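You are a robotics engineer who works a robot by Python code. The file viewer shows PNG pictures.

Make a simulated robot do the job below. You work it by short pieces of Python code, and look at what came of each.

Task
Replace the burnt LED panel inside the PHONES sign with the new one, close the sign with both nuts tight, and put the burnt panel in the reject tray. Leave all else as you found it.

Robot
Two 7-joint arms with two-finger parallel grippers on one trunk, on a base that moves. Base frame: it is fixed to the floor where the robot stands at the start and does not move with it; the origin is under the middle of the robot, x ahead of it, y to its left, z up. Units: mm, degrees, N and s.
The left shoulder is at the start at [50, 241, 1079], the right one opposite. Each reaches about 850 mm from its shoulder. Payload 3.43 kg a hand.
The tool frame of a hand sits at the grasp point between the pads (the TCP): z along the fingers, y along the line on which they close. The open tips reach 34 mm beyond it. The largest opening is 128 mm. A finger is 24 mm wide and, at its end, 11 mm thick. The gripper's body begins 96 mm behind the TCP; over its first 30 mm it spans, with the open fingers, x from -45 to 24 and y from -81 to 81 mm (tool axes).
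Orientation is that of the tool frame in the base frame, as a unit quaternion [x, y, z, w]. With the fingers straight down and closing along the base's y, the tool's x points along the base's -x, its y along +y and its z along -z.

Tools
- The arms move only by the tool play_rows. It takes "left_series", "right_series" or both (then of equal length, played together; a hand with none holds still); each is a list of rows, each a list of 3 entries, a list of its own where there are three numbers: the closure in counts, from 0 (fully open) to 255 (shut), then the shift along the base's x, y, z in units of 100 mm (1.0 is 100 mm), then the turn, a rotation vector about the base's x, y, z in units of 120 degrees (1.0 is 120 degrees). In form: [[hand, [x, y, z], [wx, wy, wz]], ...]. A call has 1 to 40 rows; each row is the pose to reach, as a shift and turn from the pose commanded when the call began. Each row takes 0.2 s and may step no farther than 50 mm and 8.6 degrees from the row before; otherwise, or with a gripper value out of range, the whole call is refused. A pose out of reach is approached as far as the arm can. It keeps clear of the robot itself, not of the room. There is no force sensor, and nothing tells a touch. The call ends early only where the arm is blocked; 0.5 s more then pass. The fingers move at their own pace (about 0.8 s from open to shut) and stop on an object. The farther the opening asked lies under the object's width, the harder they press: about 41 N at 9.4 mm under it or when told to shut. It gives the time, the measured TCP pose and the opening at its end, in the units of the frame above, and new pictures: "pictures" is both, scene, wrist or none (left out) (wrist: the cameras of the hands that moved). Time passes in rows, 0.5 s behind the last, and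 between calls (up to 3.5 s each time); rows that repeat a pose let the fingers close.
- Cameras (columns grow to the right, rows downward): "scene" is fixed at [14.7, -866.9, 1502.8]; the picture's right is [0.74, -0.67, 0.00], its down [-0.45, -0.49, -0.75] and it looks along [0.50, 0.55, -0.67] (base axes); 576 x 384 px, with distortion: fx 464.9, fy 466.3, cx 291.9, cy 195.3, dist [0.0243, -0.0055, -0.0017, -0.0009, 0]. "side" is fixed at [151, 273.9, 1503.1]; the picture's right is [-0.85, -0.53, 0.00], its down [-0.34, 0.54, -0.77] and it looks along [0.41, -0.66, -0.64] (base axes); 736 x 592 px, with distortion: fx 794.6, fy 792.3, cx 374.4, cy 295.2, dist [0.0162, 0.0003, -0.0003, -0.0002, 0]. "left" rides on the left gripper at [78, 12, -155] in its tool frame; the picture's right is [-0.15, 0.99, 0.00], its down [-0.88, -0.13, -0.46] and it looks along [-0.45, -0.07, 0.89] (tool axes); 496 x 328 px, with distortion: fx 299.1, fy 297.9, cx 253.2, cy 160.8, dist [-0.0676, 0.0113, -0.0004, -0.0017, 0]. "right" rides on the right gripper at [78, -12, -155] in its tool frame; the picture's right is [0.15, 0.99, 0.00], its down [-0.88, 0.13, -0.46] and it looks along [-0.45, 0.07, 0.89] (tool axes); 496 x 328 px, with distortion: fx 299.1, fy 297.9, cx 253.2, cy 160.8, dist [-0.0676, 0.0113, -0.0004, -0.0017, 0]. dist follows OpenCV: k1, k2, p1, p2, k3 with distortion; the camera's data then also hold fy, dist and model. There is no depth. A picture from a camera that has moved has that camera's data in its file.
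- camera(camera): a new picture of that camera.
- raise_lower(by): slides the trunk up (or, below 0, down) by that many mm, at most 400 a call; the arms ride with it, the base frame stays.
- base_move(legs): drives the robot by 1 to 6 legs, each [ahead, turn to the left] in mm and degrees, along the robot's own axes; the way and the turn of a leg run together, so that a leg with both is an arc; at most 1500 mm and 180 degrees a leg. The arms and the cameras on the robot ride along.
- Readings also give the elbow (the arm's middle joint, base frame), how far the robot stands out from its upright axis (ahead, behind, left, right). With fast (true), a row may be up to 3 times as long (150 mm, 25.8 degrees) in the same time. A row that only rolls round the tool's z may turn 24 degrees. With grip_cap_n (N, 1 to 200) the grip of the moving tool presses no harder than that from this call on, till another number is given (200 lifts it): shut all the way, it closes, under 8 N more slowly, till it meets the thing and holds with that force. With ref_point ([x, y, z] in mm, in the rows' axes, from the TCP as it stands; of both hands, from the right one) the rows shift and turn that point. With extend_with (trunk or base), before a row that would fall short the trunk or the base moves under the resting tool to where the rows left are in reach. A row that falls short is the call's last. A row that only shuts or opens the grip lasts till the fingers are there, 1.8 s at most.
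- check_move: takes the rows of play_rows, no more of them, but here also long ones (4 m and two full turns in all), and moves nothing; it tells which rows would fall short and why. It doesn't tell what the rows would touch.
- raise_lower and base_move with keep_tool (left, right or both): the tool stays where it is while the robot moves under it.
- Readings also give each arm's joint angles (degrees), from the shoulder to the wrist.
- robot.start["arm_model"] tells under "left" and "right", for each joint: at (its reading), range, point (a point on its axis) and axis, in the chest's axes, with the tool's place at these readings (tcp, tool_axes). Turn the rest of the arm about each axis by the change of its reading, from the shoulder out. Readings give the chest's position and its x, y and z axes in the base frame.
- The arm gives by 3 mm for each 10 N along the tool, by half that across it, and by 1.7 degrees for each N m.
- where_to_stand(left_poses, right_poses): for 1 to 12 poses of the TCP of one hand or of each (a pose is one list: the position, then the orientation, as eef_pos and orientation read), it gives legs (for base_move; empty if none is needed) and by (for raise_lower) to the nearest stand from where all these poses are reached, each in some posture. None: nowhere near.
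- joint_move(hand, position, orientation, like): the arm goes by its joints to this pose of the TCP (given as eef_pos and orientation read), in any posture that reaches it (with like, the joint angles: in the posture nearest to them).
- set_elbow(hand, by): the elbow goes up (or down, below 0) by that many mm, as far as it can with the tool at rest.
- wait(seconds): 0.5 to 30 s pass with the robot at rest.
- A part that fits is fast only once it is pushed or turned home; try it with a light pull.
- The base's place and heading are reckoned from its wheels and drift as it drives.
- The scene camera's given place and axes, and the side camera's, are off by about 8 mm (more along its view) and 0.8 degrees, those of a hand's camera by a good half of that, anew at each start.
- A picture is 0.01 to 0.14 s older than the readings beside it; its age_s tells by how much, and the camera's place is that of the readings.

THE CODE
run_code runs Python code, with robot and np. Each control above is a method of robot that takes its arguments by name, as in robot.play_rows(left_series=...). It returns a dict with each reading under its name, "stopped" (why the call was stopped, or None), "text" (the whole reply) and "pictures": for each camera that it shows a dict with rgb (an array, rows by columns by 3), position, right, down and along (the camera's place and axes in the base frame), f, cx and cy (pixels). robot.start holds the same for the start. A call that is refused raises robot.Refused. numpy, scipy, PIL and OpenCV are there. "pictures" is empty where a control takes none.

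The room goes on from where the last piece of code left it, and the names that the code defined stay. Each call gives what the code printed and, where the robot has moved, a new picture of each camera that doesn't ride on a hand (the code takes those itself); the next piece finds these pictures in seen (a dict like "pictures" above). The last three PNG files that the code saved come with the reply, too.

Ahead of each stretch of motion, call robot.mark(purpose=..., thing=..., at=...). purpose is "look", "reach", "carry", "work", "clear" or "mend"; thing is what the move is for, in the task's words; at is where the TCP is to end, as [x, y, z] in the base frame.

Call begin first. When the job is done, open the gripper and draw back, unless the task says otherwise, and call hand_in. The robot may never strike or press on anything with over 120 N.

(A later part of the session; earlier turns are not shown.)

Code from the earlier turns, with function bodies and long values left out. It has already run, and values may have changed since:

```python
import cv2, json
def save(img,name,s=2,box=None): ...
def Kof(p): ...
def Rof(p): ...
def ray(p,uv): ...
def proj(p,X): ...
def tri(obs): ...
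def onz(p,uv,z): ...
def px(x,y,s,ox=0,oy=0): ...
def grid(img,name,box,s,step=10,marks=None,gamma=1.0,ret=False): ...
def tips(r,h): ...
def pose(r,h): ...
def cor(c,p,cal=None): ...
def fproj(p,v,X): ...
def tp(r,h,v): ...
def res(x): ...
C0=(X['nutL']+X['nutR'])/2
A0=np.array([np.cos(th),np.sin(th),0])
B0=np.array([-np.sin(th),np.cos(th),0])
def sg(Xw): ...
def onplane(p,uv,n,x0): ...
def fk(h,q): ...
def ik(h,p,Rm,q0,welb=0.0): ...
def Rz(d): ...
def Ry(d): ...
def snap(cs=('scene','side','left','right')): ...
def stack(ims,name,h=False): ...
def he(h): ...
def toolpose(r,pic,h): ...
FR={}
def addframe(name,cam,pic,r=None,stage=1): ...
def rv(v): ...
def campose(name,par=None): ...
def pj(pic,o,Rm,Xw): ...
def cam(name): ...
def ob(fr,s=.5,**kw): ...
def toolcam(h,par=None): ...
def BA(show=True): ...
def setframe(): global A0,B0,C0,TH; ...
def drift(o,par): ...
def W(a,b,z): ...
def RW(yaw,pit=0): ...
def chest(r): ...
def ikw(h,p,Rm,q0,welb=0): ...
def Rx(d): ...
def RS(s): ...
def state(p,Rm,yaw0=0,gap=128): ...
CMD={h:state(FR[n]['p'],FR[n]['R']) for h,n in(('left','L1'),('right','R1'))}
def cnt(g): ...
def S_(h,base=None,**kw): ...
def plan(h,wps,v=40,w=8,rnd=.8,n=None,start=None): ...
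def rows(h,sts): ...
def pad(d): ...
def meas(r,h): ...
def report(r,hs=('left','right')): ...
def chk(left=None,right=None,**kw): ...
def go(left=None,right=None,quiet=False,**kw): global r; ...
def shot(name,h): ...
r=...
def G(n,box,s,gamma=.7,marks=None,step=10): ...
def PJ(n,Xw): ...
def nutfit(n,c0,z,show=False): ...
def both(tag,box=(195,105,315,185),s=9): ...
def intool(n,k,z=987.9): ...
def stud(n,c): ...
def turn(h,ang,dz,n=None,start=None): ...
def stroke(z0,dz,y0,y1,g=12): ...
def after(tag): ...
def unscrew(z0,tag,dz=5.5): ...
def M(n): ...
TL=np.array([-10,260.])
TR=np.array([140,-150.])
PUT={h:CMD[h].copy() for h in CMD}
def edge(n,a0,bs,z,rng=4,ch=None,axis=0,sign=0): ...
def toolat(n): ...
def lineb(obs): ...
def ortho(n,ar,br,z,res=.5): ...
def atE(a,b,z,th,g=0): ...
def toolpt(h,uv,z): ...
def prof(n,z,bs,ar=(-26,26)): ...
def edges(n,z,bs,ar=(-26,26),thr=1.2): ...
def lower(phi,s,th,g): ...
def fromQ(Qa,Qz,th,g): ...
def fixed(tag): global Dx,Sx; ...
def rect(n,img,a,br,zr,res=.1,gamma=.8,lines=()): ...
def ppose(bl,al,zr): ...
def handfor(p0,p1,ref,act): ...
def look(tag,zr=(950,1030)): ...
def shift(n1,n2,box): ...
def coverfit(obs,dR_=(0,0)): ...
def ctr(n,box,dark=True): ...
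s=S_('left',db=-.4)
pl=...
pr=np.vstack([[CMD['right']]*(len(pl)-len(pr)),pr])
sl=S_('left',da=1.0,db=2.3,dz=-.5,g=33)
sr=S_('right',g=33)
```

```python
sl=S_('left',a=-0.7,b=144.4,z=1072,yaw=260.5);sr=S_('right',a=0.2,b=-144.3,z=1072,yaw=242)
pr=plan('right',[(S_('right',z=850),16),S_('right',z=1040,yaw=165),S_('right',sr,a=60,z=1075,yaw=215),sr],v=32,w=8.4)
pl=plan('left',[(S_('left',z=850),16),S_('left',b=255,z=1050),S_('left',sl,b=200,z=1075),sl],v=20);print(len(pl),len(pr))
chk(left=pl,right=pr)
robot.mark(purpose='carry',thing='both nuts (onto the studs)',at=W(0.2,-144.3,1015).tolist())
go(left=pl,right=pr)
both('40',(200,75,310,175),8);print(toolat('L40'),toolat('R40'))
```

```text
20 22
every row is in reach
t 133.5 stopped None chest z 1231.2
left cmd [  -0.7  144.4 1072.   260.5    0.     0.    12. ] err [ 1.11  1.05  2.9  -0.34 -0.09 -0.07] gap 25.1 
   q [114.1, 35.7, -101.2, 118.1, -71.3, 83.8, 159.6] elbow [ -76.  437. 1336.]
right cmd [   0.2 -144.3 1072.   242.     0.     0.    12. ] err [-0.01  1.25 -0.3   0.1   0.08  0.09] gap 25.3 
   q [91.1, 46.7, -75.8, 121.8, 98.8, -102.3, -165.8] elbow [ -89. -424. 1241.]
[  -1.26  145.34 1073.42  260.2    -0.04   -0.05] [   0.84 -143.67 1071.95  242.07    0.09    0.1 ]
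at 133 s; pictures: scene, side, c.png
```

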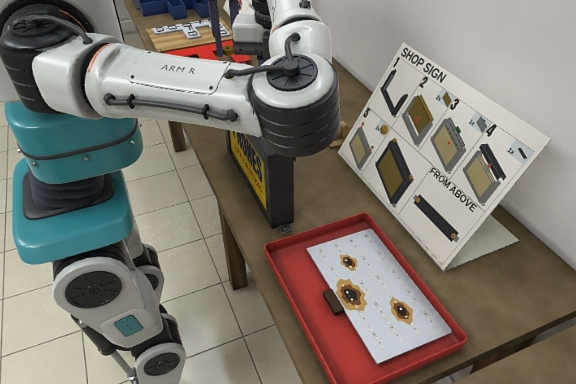

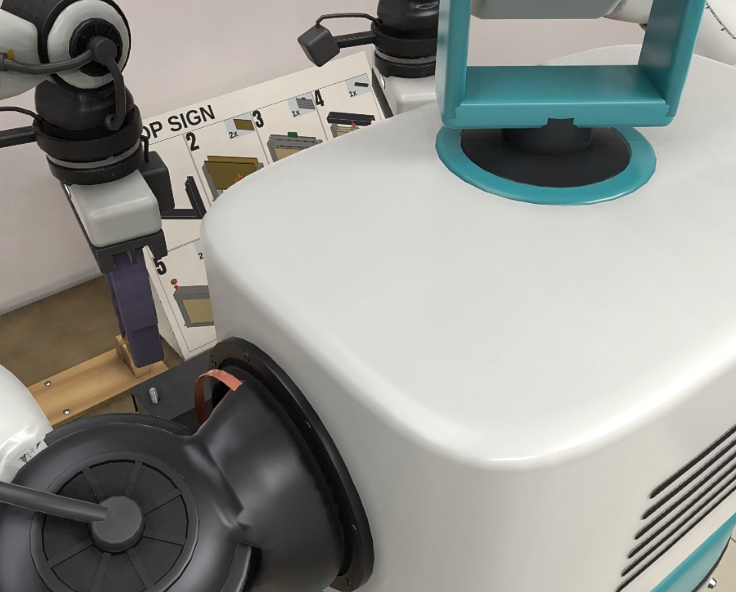

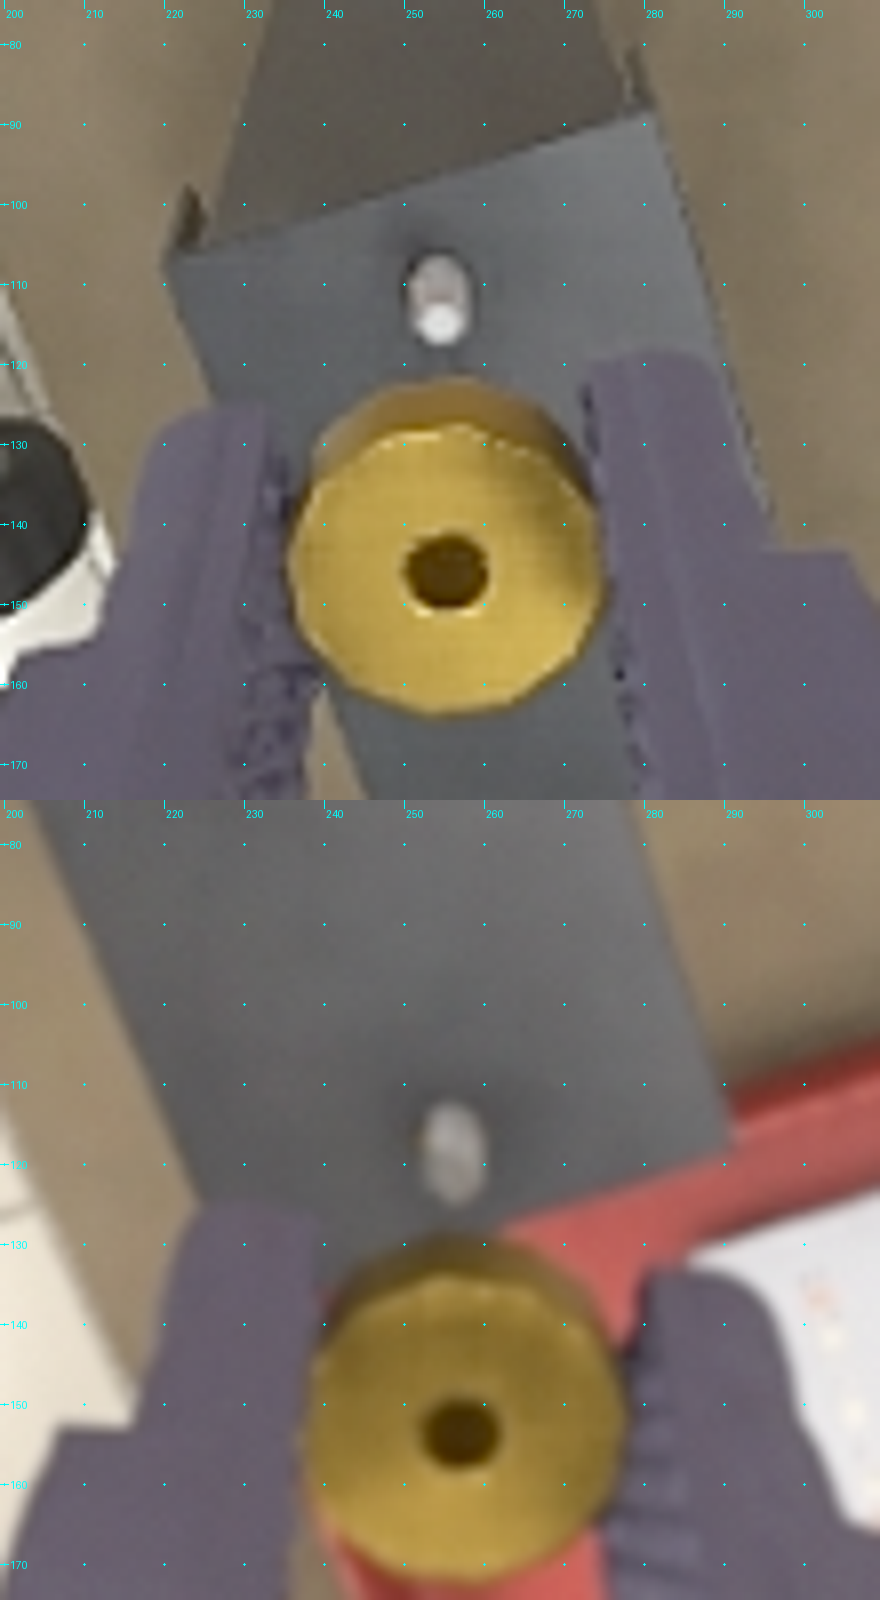

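```python
def covref(n):
    if n[0]=='L':
        f=edge(n,-29.3,np.arange(149,156.1,.5) if FR[n]['p'][2]<1050 else np.arange(142,156,1),973.5,rng=3);k=edge(n,27.5,np.arange(140,156,1),973.5,rng=3);e=edge(n,156,np.arange(10,25,1) if FR[n]['p'][2]<1050 else np.arange(-22,25,2),973.5,rng=3,axis=1)
    else:
        f=edge(n,-28.5,np.arange(-128,-100,2),973.5,rng=3);k=edge(n,28.5,np.arange(-145,-110,2),973.5,rng=3);e=edge(n,-157.5,np.arange(14,27,1),973.5,rng=3,axis=1)
    return f,k,e
for n,uv in(('L40',(254.5,114.8)),('R40',(256.6,121.7))):
    print(n,'stud',sg(onz(cam(n),uv,987.2)),'tool',toolat(n)[:3])
print('corners L',sg(onz(cam('L40'),(219.7,106.8),973.5)),sg(onz(cam('L40'),(281.2,88.5),973.5)),'R',sg(onz(cam('R40'),(291.7,118.3),973.5)))
stack([ortho('L40',(-40,40),(120,170),973.5,.1),ortho('R40',(-40,40),(-170,-120),973.5,.1)],'a.png',h=True)
```

```text
L40 stud [ -1.37 145.22 987.2 ] tool [  -1.26  145.34 1073.42]
R40 stud [   0.53 -144.66  987.2 ] tool [   0.84 -143.67 1071.95]
corners L [-29.8 157.4 973.5] [ 26.58 156.57 973.5 ] R [  28.76 -156.29  973.5 ]
at 133 s; pictures: a.png
```

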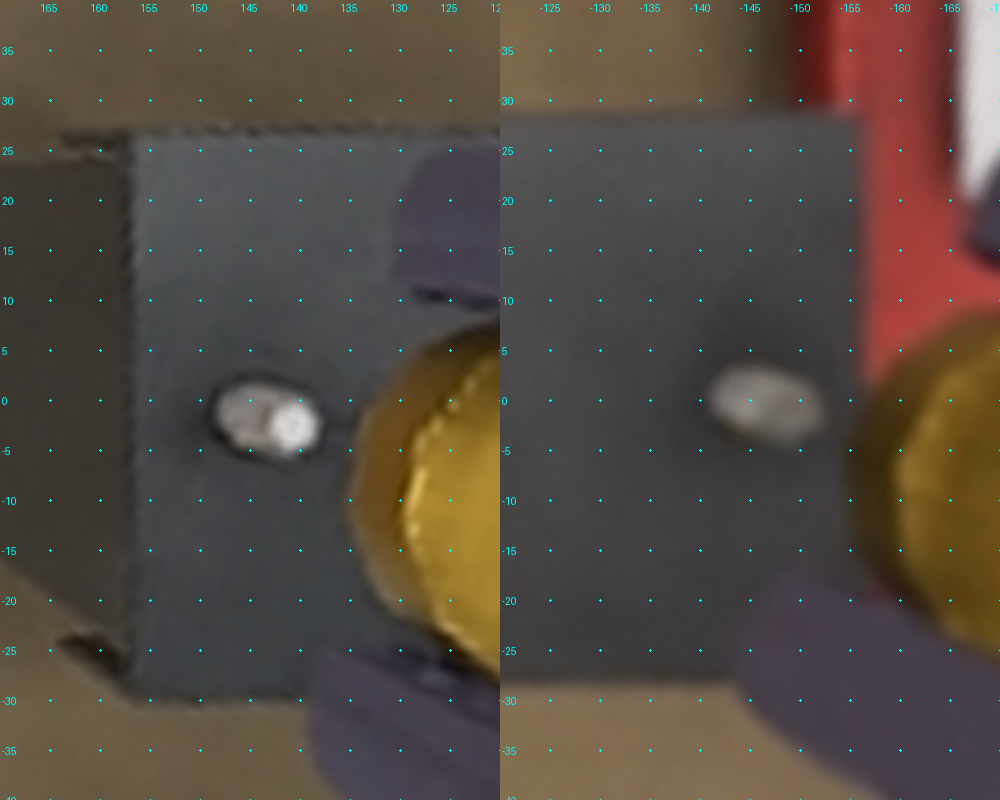

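```python
go(left=plan('left',[S_('left',z=1027)],v=14),right=plan('right',[S_('right',da=-.3,db=-.8,z=1028)],v=14))
shot('L41','left');shot('R41','right');print(toolat('L41'),toolat('R41'))
stack([ortho('L41',(-40,40),(110,170),973.5,.1),ortho('R41',(-40,40),(-170,-100),973.5,.1)],'a.png',h=True)
for n in('L40','L41'):
    print(n,[round(edge(n,a0,bs,973.5,rng=2.5,axis=ax)[0]+0,2) for a0,bs,ax in[]],end=' ')
def em(n,a0,bs,ax=0):
    x=edge(n,a0,np.array(bs,float),973.5,rng=2.5,axis=ax);return round(x[0]-np.radians(x[1])*np.mean(bs),2)
def refs(n):
    t=toolat(n)
    if n[0]=='L': v=[em(n,-29.8,np.arange(150,156,.5)),em(n,26.7,np.arange(146,156,.5)),em(n,156.7,np.arange(12,25,1),1)]
    else: v=[em(n,-28.1,np.arange(-124,-104,1)),em(n,28.7,np.arange(-148,-120,1)),em(n,-156.3,np.arange(23,28,.5),1)]
    return np.array(v)-t[[0,0,1]]
print();print(refs('L40'),refs('L41'),refs('R40'),refs('R41'))
```

```text
t 134.7 stopped None chest z 1232.3
left cmd [  -0.7  144.4 1027.   260.5    0.     0.    12. ] err [-0.92  1.06  0.8  -0.34 -0.09 -0.07] gap 25.1 
   q [110.1, 35.2, -105.7, 119.9, -77.6, 78.7, 161.3] elbow [ -66.  435. 1318.]
right cmd [  -0.1 -145.1 1028.   242.     0.     0.    12. ] err [ 0.3  -0.92 -0.8  -0.01  0.08  0.09] gap 25.3 
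   q [85.7, 48.1, -78.9, 123.6, 92.2, -98.2, -166.4] elbow [ -91. -430. 1221.]
[  -1.69  144.95 1027.46  260.21   -0.04   -0.02] [   0.88 -146.57 1027.12  241.97    0.09    0.08]
L40 [] L41 [] 
[-29.13  27.55  11.38] [-28.58  28.02  11.47] [-29.56  28.08 -12.86] [-29.45  28.    -8.32]
at 135 s; pictures: scene, side, a.png
```

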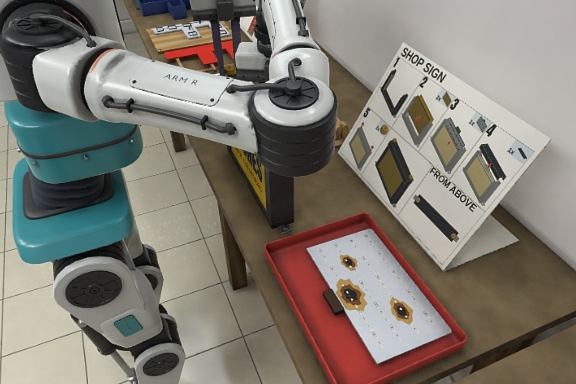

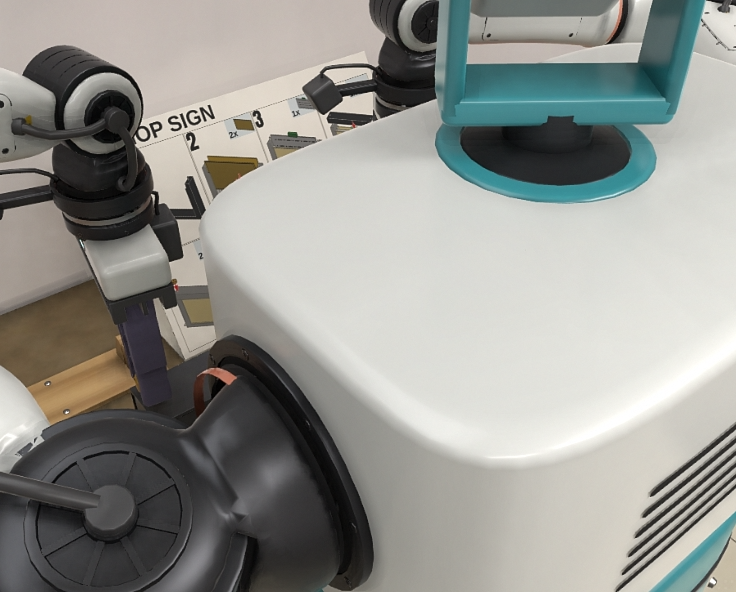

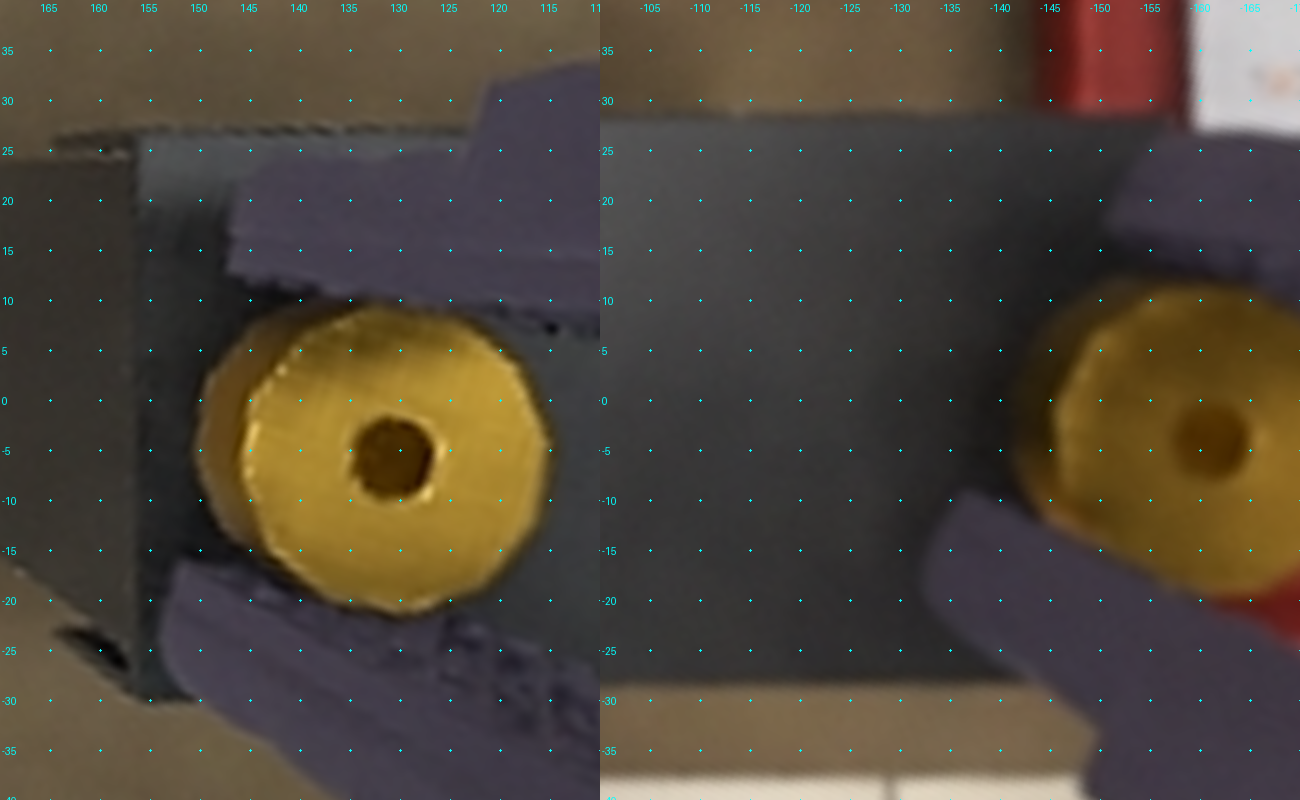

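```python
def oraw(n,ar,br,z,res=.5):
    aa=np.arange(ar[1],ar[0],-res);bb=np.arange(br[1],br[0],-res);Ag,Bg=np.meshgrid(aa,bb,indexing='ij')
    Xw=C0+Ag.reshape(-1,1)*A0+Bg.reshape(-1,1)*B0+np.array([0,0,z]);uv=PJ(n,Xw).reshape(len(aa),len(bb),2).astype(np.float32)
    return cv2.remap(FR[n]['pic']['rgb'],uv[...,0],uv[...,1],cv2.INTER_CUBIC)
def oshift(n1,n2,ar,br,z,res=.5):
    a,b=[cv2.cvtColor(oraw(n,ar,br,z,res),cv2.COLOR_RGB2GRAY).astype(np.float32) for n in(n1,n2)]
    Mx=np.eye(2,3,dtype=np.float32);cc,Mx=cv2.findTransformECC(a,b,Mx,cv2.MOTION_TRANSLATION,(3,200,1e-6),None,3);return np.round([-Mx[1,2]*res,-Mx[0,2]*res],2),round(cc,3)
for n in('R40','R12','R11','R10'):
    try: print(n,toolat(n),oshift(n,'R41',(130,185),(-228,-200),807),oshift(n,'R41',(222,262),(-410,-370),785),oshift(n,'R41',(235,275),(-260,-200),798))
    except Exception as e: print(n,e)
print(toolat('R41'))
stack([G('R41',(0,0,496,250),3),G('R40',(0,0,496,250),3)],'b.png')
```

```text
R40 [   0.84 -143.67 1071.95  242.07    0.09    0.1 ] (array([-0.78, -0.73], dtype=float32), 0.945) (array([-0.42, -1.4 ], dtype=float32), 0.998) (array([-0.23, -1.41], dtype=float32), 0.989)
R12 [   1.02 -145.31 1018.7   242.05    0.21    0.01] (array([-0.06,  0.11], dtype=float32), 0.967) (array([0.13, 0.15], dtype=float32), 0.987) (array([0.26, 0.17], dtype=float32), 0.995)
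R11 [   0.59 -146.18 1012.58  242.13    0.3    -0.24] (array([-0.26,  0.7 ], dtype=float32), 0.948) (array([0.16, 0.82], dtype=float32), 0.989) (array([-0.08,  1.04], dtype=float32), 0.998)
R10 [   0.22 -146.23 1011.33  242.19    0.4    -0.28] (array([-0.34,  1.22], dtype=float32), 0.948) (array([-0.24,  1.92], dtype=float32), 0.997) (array([-0.3,  1.7], dtype=float32), 0.999)
[   0.88 -146.57 1027.12  241.97    0.09    0.08]
at 135 s; pictures: b.png
```

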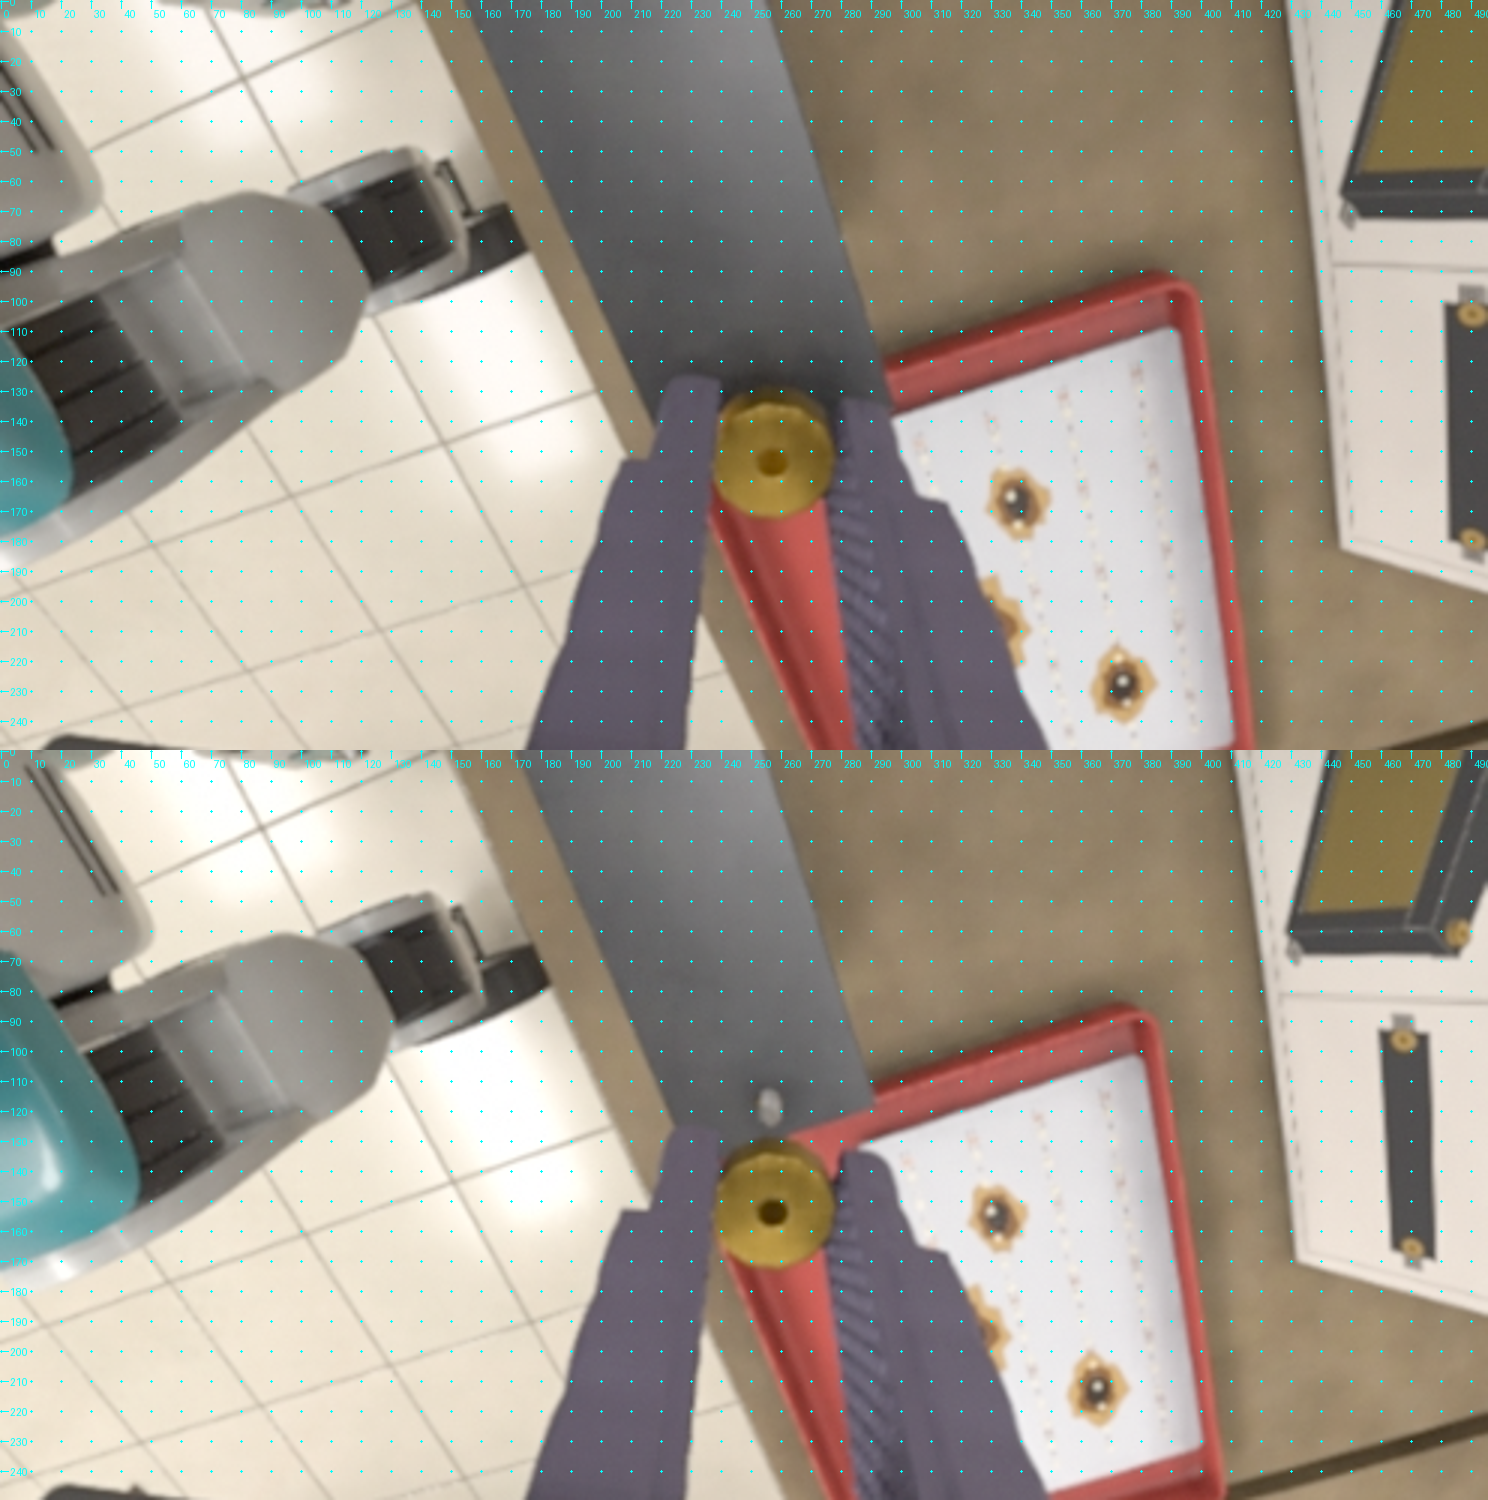

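```python
sl=S_('left',da=.3);sr=S_('right',da=-.3,db=1.0)
go(left=[S_('left',sl,z=z) for z in(1026,1023.5,1021,1018.5,1016)],right=[S_('right',sr,z=z+1) for z in(1026,1023.5,1021,1018.5,1016)])
both('42',(200,105,310,175),7);print(toolat('L42'),toolat('R42'))
for n in('L42','R42'):
    nf=nutfit(n,sg(FR[n]['p'])[:2],FR[n]['p'][2]-21);print(n,nf['uv'],nf['r'])
```

```text
t 136.1 stopped None chest z 1232.3
left cmd [  -0.4  144.4 1016.   260.5    0.     0.    12. ] err [ 1.26  0.68  1.4  -0.34  0.   -0.  ] gap 25.1 
   q [109.0, 35.1, -106.5, 120.0, -79.0, 77.8, 161.6] elbow [ -64.  436. 1316.]
right cmd [  -0.4 -144.1 1017.   242.     0.     0.    12. ] err [ 1.01 -0.39 -2.3  -0.16  0.15  0.17] gap 25.3 
   q [84.5, 47.9, -79.7, 123.8, 90.5, -97.2, -166.2] elbow [ -92. -425. 1214.]
[  -0.46  145.35 1016.92  260.18   -0.01   -0.04] [   0.63 -144.43 1015.02  241.87    0.14    0.1 ]
L42 [255.16 146.2 ] 12.74
R42 [257.   153.44] 12.92
at 136 s; pictures: scene, side, c.png
```

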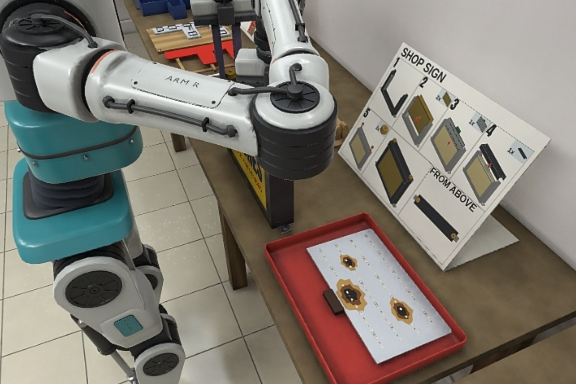

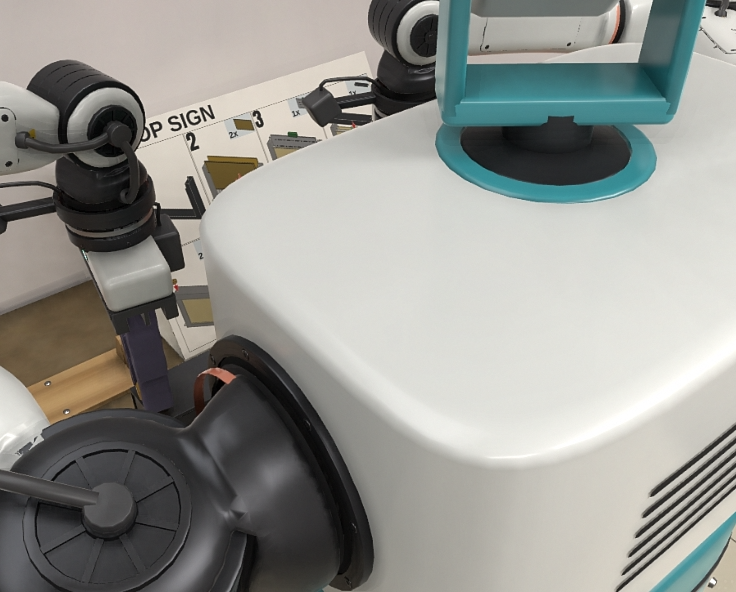

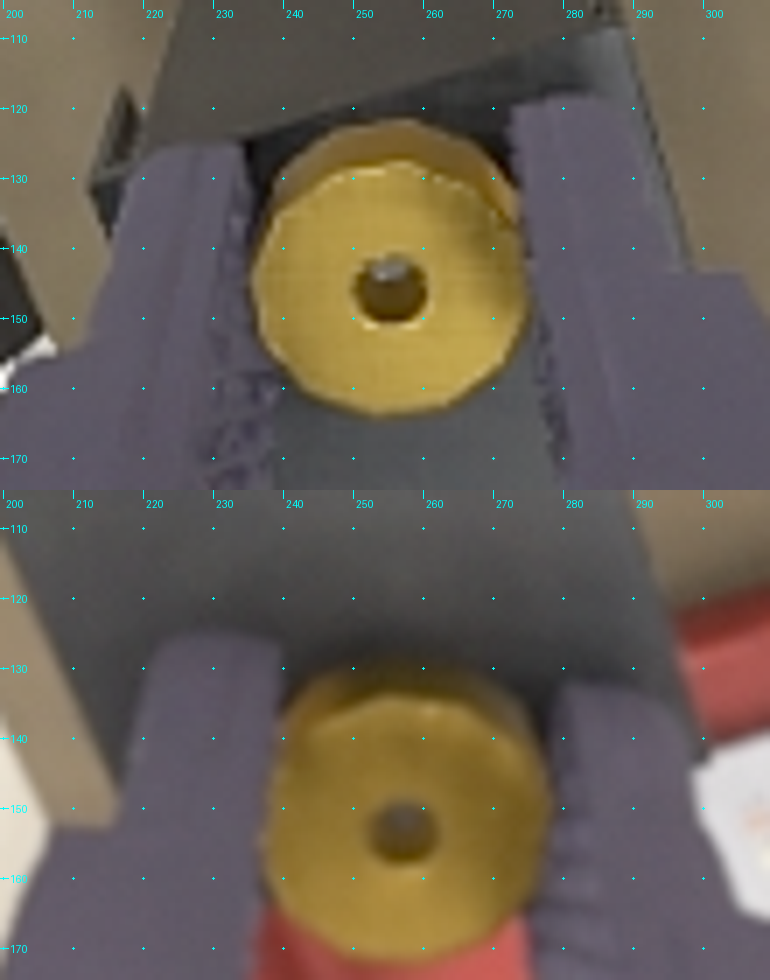

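```python
robot.mark(purpose='work',thing='both nuts (screw tight)',at=W(0.2,-144.4,1011).tolist())
sl=S_('left',a=-0.6,b=144.3,z=1012);sr=S_('right',a=-0.4,b=-144.2,z=1013.3)
go(left=[sl]+turn('left',-330,-1.0,start=sl),right=[sr]+turn('right',-330,-1.0,start=sr))
DONE={'left':330,'right':330}
def after2(tag):
    both(tag,(200,105,310,175),7)
    for n in('L'+tag,'R'+tag):
        nf=nutfit(n,sg(FR[n]['p'])[:2],FR[n]['p'][2]-21);print(n,nf['uv'],'vertex',nf['vertex'],'rel',round((nf['vertex']-toolat(n)[3])%30,1),'stud',stud(n,nf['uv']),'tool',toolat(n))
    print(DONE)
after2('43')
```

```text
t 139.6 stopped None chest z 1231.5
left cmd [  -0.6  144.3 1011.   -69.5    0.     0.    12. ] err [ 0.26  2.05  4.9  -0.03 -0.05  0.1 ] gap 25.1 
   q [97.5, 36.6, -94.4, 119.9, -84.8, 87.2, -166.7] elbow [ -58.  439. 1264.]
right cmd [  -0.4 -144.2 1012.3  -88.     0.     0.    12. ] err [ 1.19  0.09  3.6   0.17  0.06 -0.09] gap 25.3 
   q [84.7, 47.9, -80.3, 123.6, 90.4, -96.9, 163.6] elbow [ -92. -427. 1214.]
L43 [255.33 145.96] vertex 6.3 rel 15.9 stud [ 0.18 -2.  ] tool [  -0.98  146.13 1015.03  -69.55   -0.05    0.11]
R43 [257.37 153.07] vertex 19.1 rel 17.0 stud [-0.21 -1.59] tool [   0.85 -144.44 1015.24  -87.9     0.09   -0.08]
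{'left': 330, 'right': 330}
at 140 s; pictures: scene, side, c.png
```

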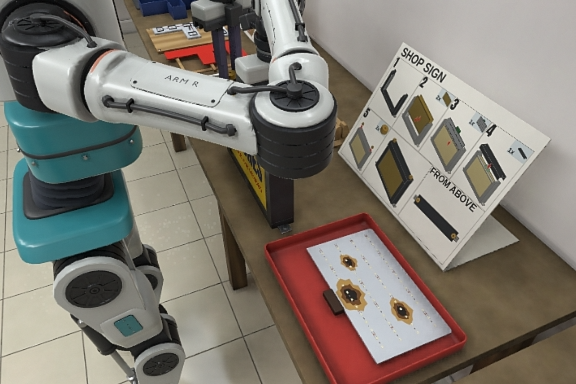

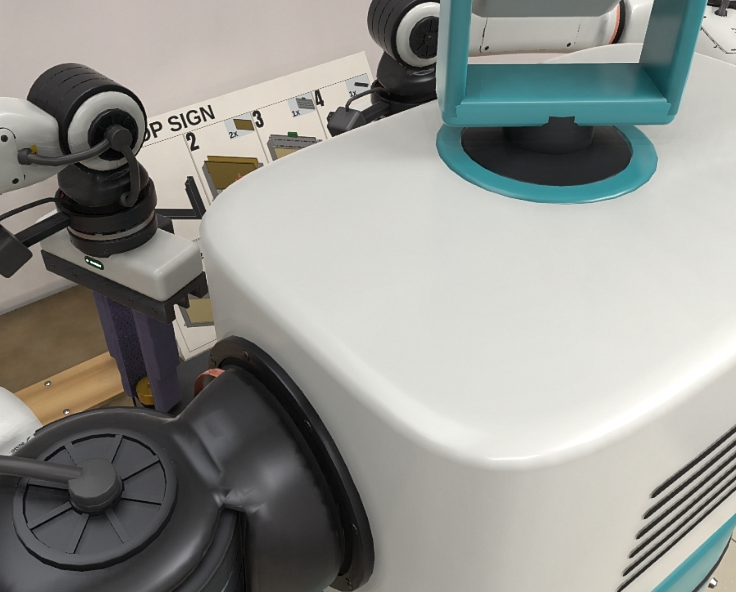

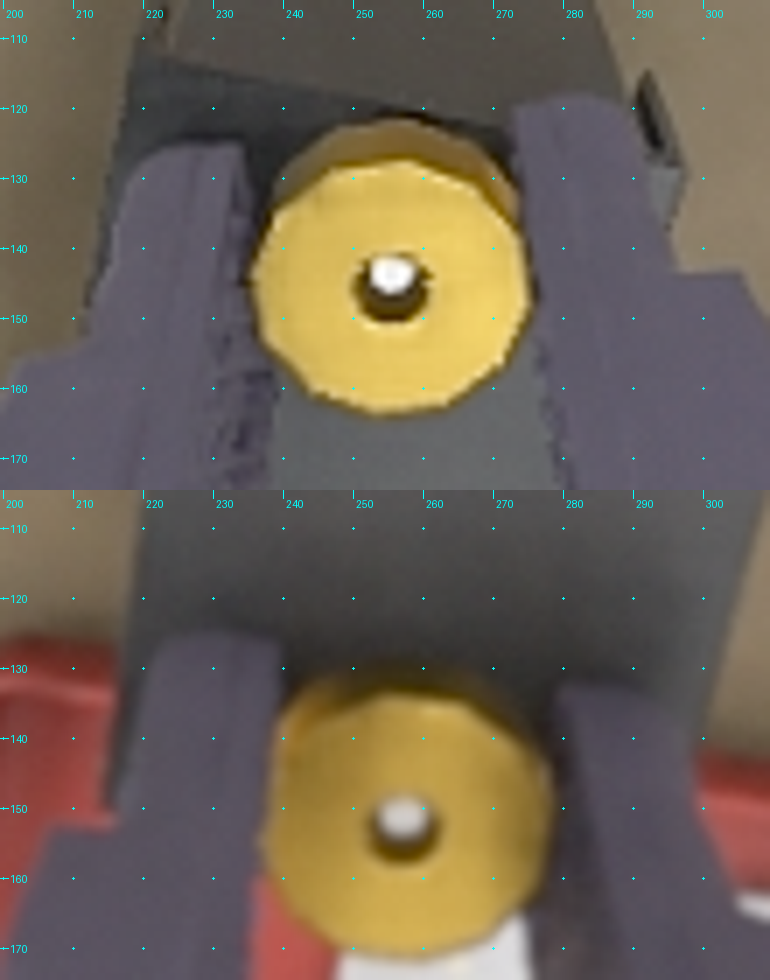

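```python
robot.mark(purpose='work',thing='both nuts (screw tight)',at=[float(x) for x in W(0,-144.2,1011)])
d=stroke(1012.3,-1.2,dict(left=260.5,right=242),dict(left=-69.5,right=-88))
print(len(d['left']))
go(**d)
if not r['stopped']:
    for h in DONE: DONE[h]+=330
after2('44')
```

```text
33
t 147.8 stopped None chest z 1232.7
left cmd [  -0.6  144.3 1011.1  -69.5    0.     0.    12. ] err [-0.34  0.45  2.6  -0.28 -0.06 -0.15] gap 25.1 
   q [97.4, 36.6, -94.7, 119.9, -85.0, 86.6, -166.8] elbow [ -58.  442. 1265.]
right cmd [  -0.4 -144.2 1011.1  -88.     0.     0.    12. ] err [ 0.55  0.07  0.4  -0.17 -0.03 -0.16] gap 25.3 
   q [84.8, 48.1, -81.0, 124.0, 89.9, -96.3, 164.0] elbow [ -93. -426. 1214.]
L44 [255.04 144.58] vertex 5.2 rel 14.9 stud [ 0.14 -1.73] tool [  -1.06  144.36 1013.17  -69.74   -0.07   -0.16]
R44 [257.43 154.51] vertex 18.3 rel 16.5 stud [-0.12 -1.33] tool [   0.6  -144.66 1011.83  -88.15   -0.06   -0.11]
{'left': 660, 'right': 660}
at 148 s; pictures: scene, side, c.png
```

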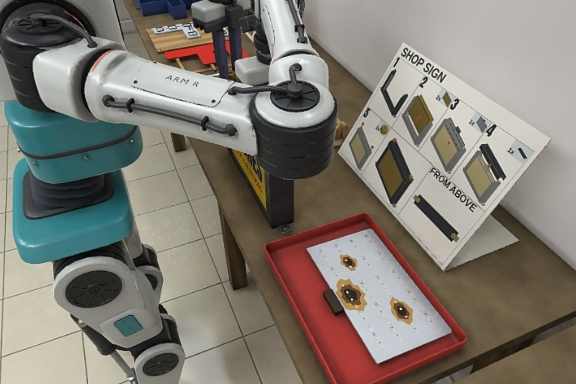

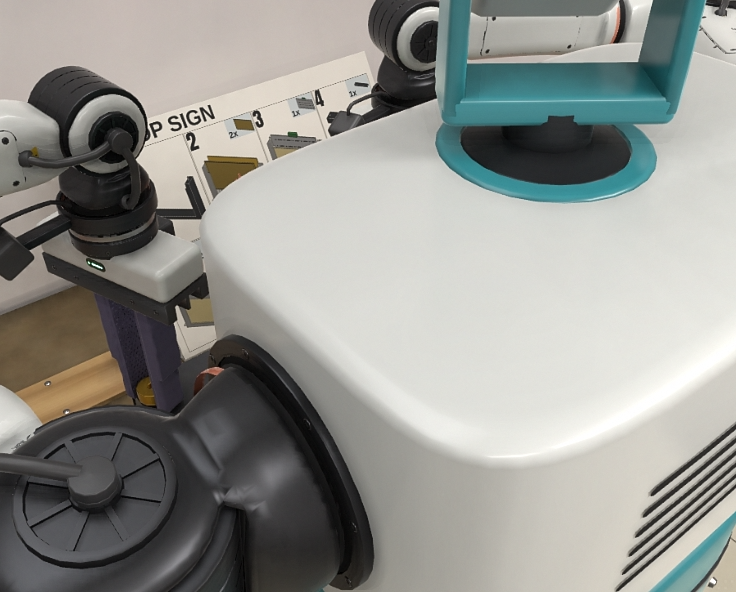

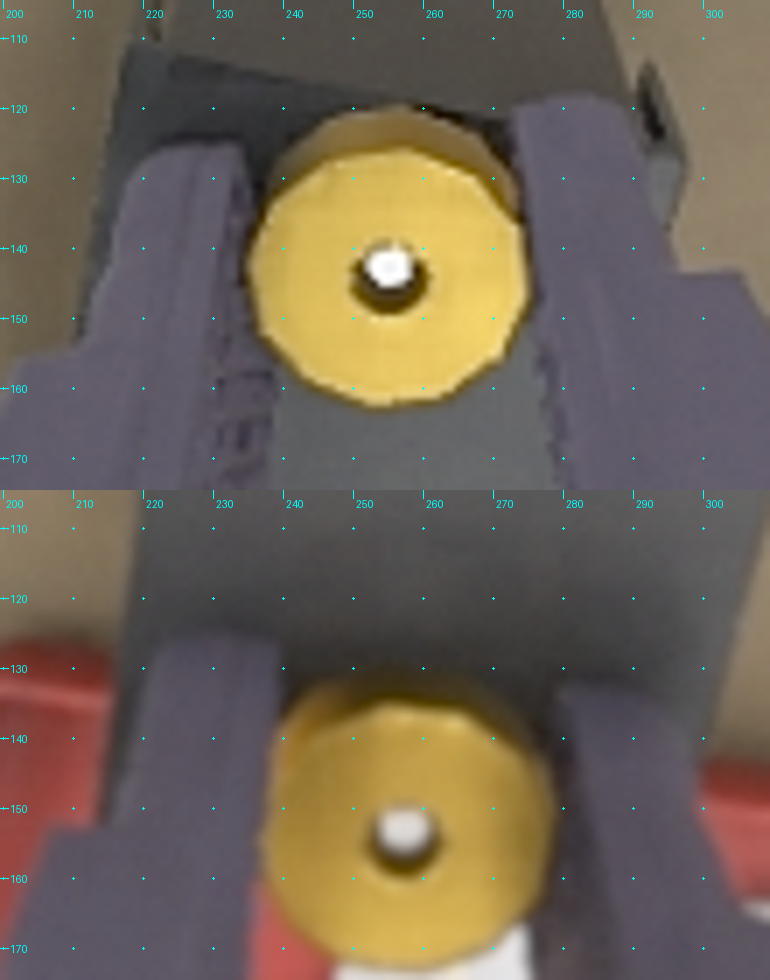

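```python
d=stroke(1011.1,-1.0,dict(left=260.5,right=242),dict(left=-69.5,right=-88))
go(**d)
if not r['stopped']:
    for h in DONE: DONE[h]+=330
after2('45')
```

```text
t 155.9 stopped None chest z 1232.6
left cmd [  -0.6  144.3 1010.1  -69.5    0.     0.    12. ] err [ 0.21  1.29  1.8  -0.11  0.05 -0.1 ] gap 25.1 
   q [97.0, 36.7, -94.6, 120.0, -85.3, 86.7, -166.9] elbow [ -60.  439. 1263.]
right cmd [  -0.4 -144.2 1010.1  -88.     0.     0.    12. ] err [ 0.12 -1.68  0.2  -0.24 -0.06  0.09] gap 25.3 
   q [83.2, 48.0, -79.4, 124.0, 89.2, -97.0, 163.9] elbow [ -92. -429. 1212.]
L45 [255.23 146.3 ] vertex 5.2 rel 14.8 stud [ 0.19 -1.47] tool [  -1.12  145.3  1011.09  -69.64    0.05   -0.07]
R45 [257.45 154.59] vertex 17.0 rel 15.2 stud [-0.11 -1.01] tool [   0.05 -145.65 1010.18  -88.23   -0.07    0.05]
{'left': 990, 'right': 990}
at 156 s; pictures: scene, side, c.png
```

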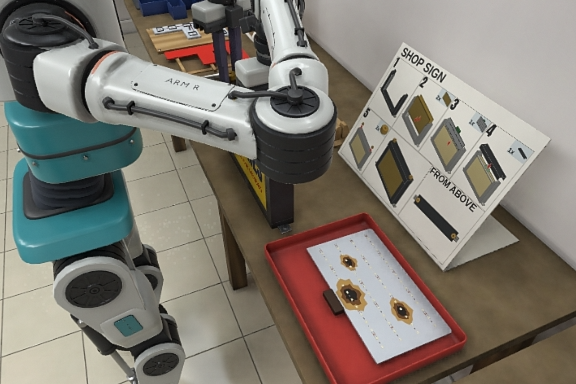

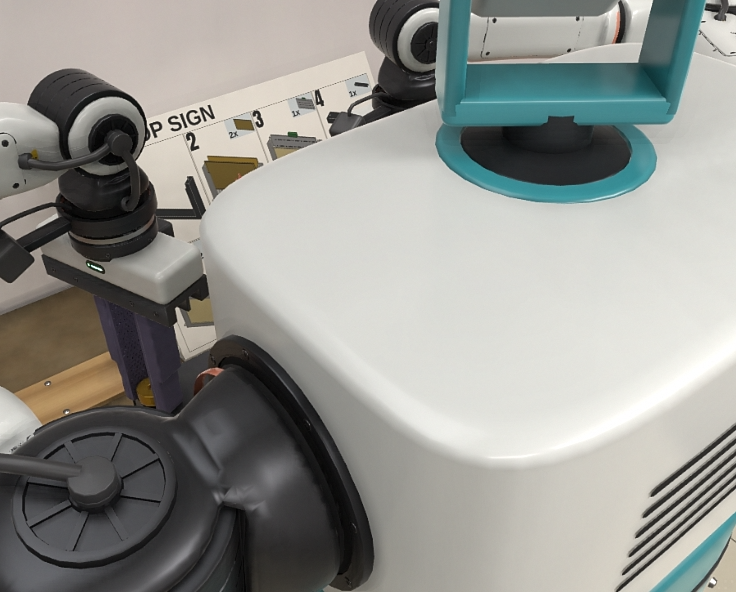

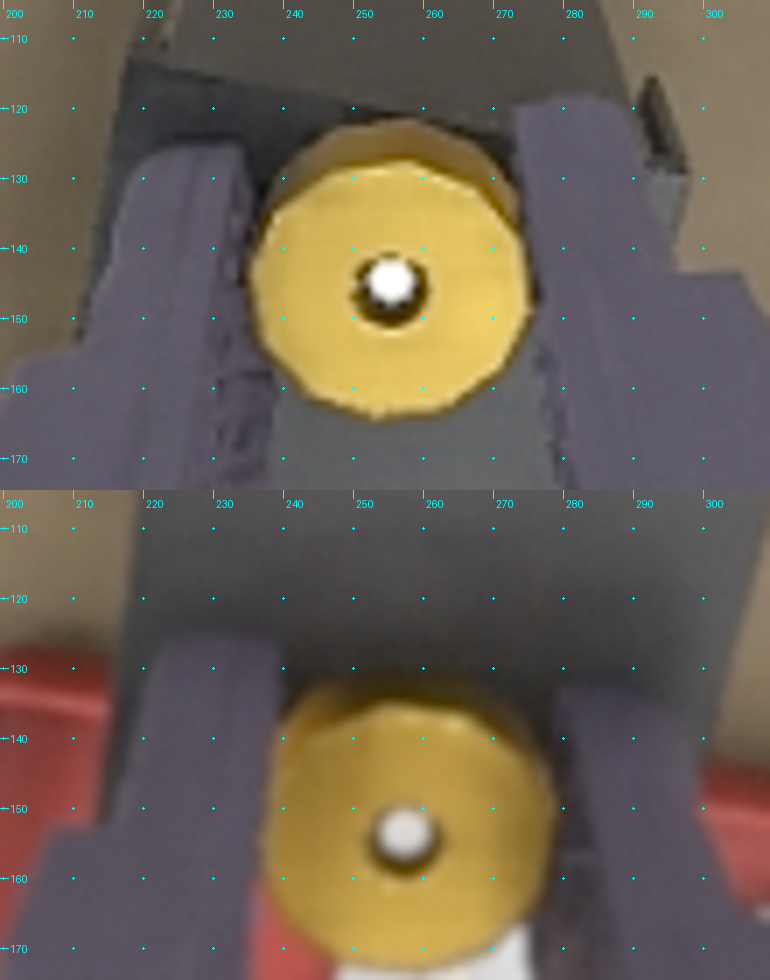

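```python
d=stroke(1010.3,-0.9,dict(left=260.5,right=242),dict(left=-69.5,right=-88))
go(**d)
if not r['stopped']:
    for h in DONE: DONE[h]+=330
after2('46')
```

```text
t 164.1 stopped None chest z 1232.6
left cmd [  -0.6  144.3 1009.4  -69.5    0.     0.    12. ] err [ 0.18  1.38  2.1  -0.28  0.05 -0.1 ] gap 25.1 
   q [96.9, 36.7, -94.5, 119.9, -85.3, 86.8, -167.0] elbow [ -57.  441. 1259.]
right cmd [  -0.4 -144.2 1009.4  -88.     0.     0.    12. ] err [ 1.72 -1.1   1.    0.08  0.   -0.  ] gap 25.3 
   q [83.7, 48.0, -80.1, 123.9, 89.4, -96.7, 163.6] elbow [ -91. -425. 1210.]
L46 [255.22 146.09] vertex 5.3 rel 15.0 stud [ 0.23 -0.91] tool [  -1.15  145.39 1010.7   -69.74    0.07   -0.09]
R46 [257.45 154.29] vertex 16.2 rel 14.2 stud [-0.12 -0.53] tool [   1.43 -145.66 1010.11  -87.96    0.04    0.05]
{'left': 1320, 'right': 1320}
at 164 s; pictures: scene, side, c.png
```

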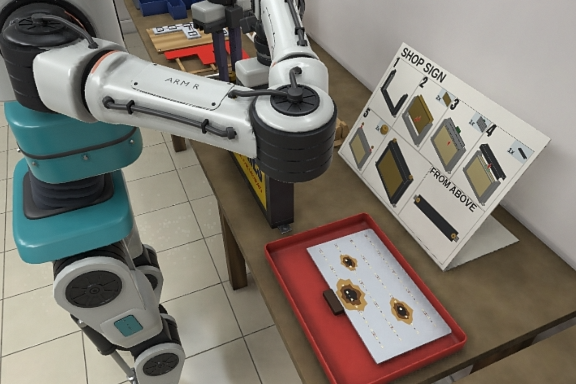

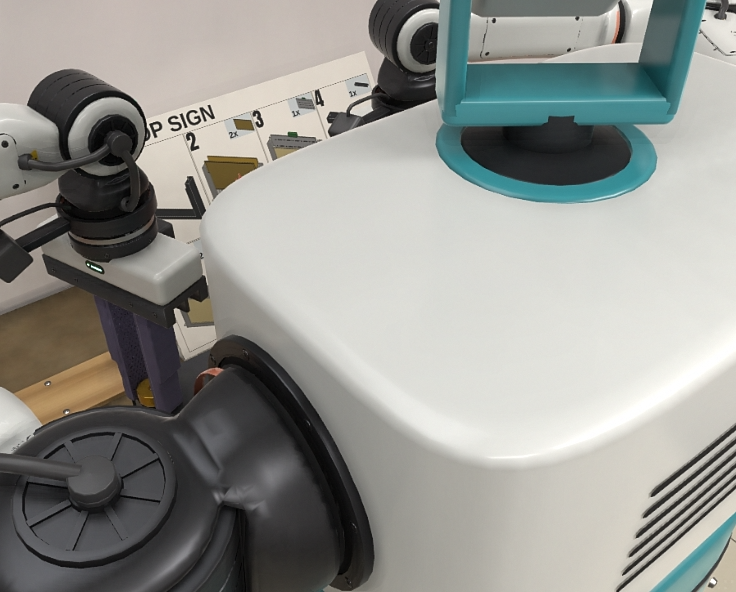

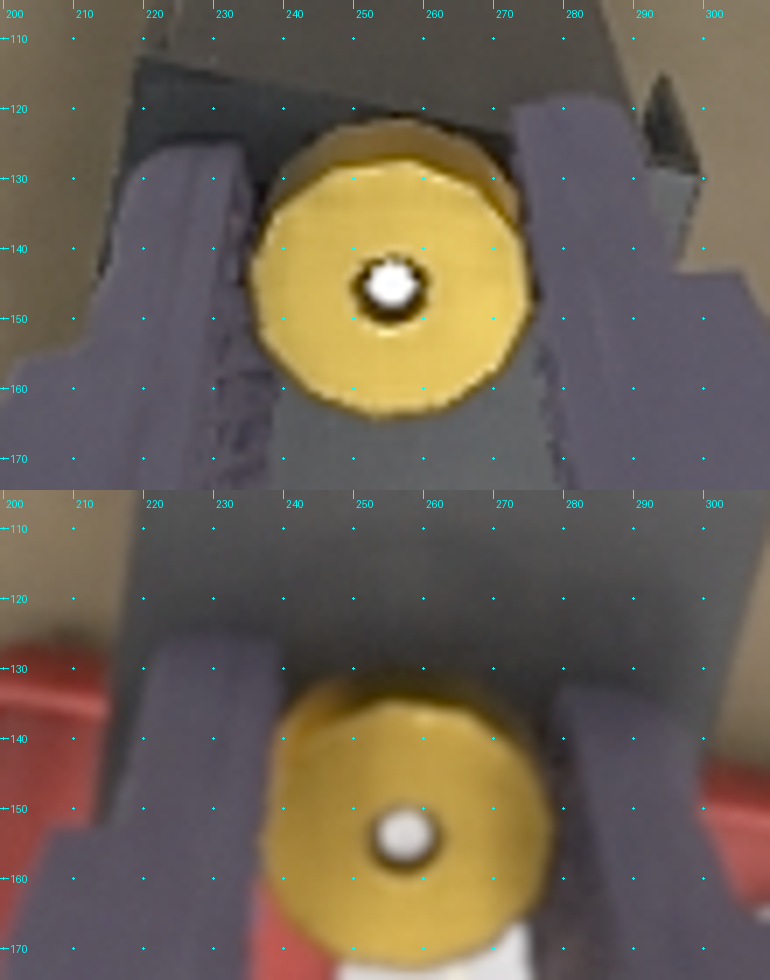

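```python
d=stroke(1009.6,-0.3,dict(left=200.5,right=182),dict(left=95.5,right=77))
go(**d)
if not r['stopped']:
    for h in DONE: DONE[h]+=105
after2('47')
```

```text
t 169.9 stopped None chest z 1229.1
left cmd [  -0.6  144.3 1009.3   95.5    0.     0.    12. ] err [-0.72  1.8   1.4  -0.39  0.13  0.22] gap 25.1 
   q [101.6, 36.1, -99.1, 119.9, -82.8, 83.7, -2.3] elbow [ -58.  437. 1278.]
right cmd [  -0.4 -144.2 1009.3   77.     0.     0.    12. ] err [ 1.74 -0.56  1.2  -0.28  0.09  0.24] gap 25.3 
   q [84.4, 48.2, -80.2, 123.9, 90.1, -96.5, -1.2] elbow [ -96. -426. 1212.]
L47 [255.68 146.07] vertex 20.0 rel 14.8 stud [-0.26 -0.74] tool [  -1.11  146.3  1010.26   95.19    0.14    0.16]
R47 [257.62 155.05] vertex 1.9 rel 15.2 stud [-0.2  -0.97] tool [   0.99 -143.78 1010.22   76.73    0.07    0.18]
{'left': 1425, 'right': 1425}
at 170 s; pictures: scene, side, c.png
```

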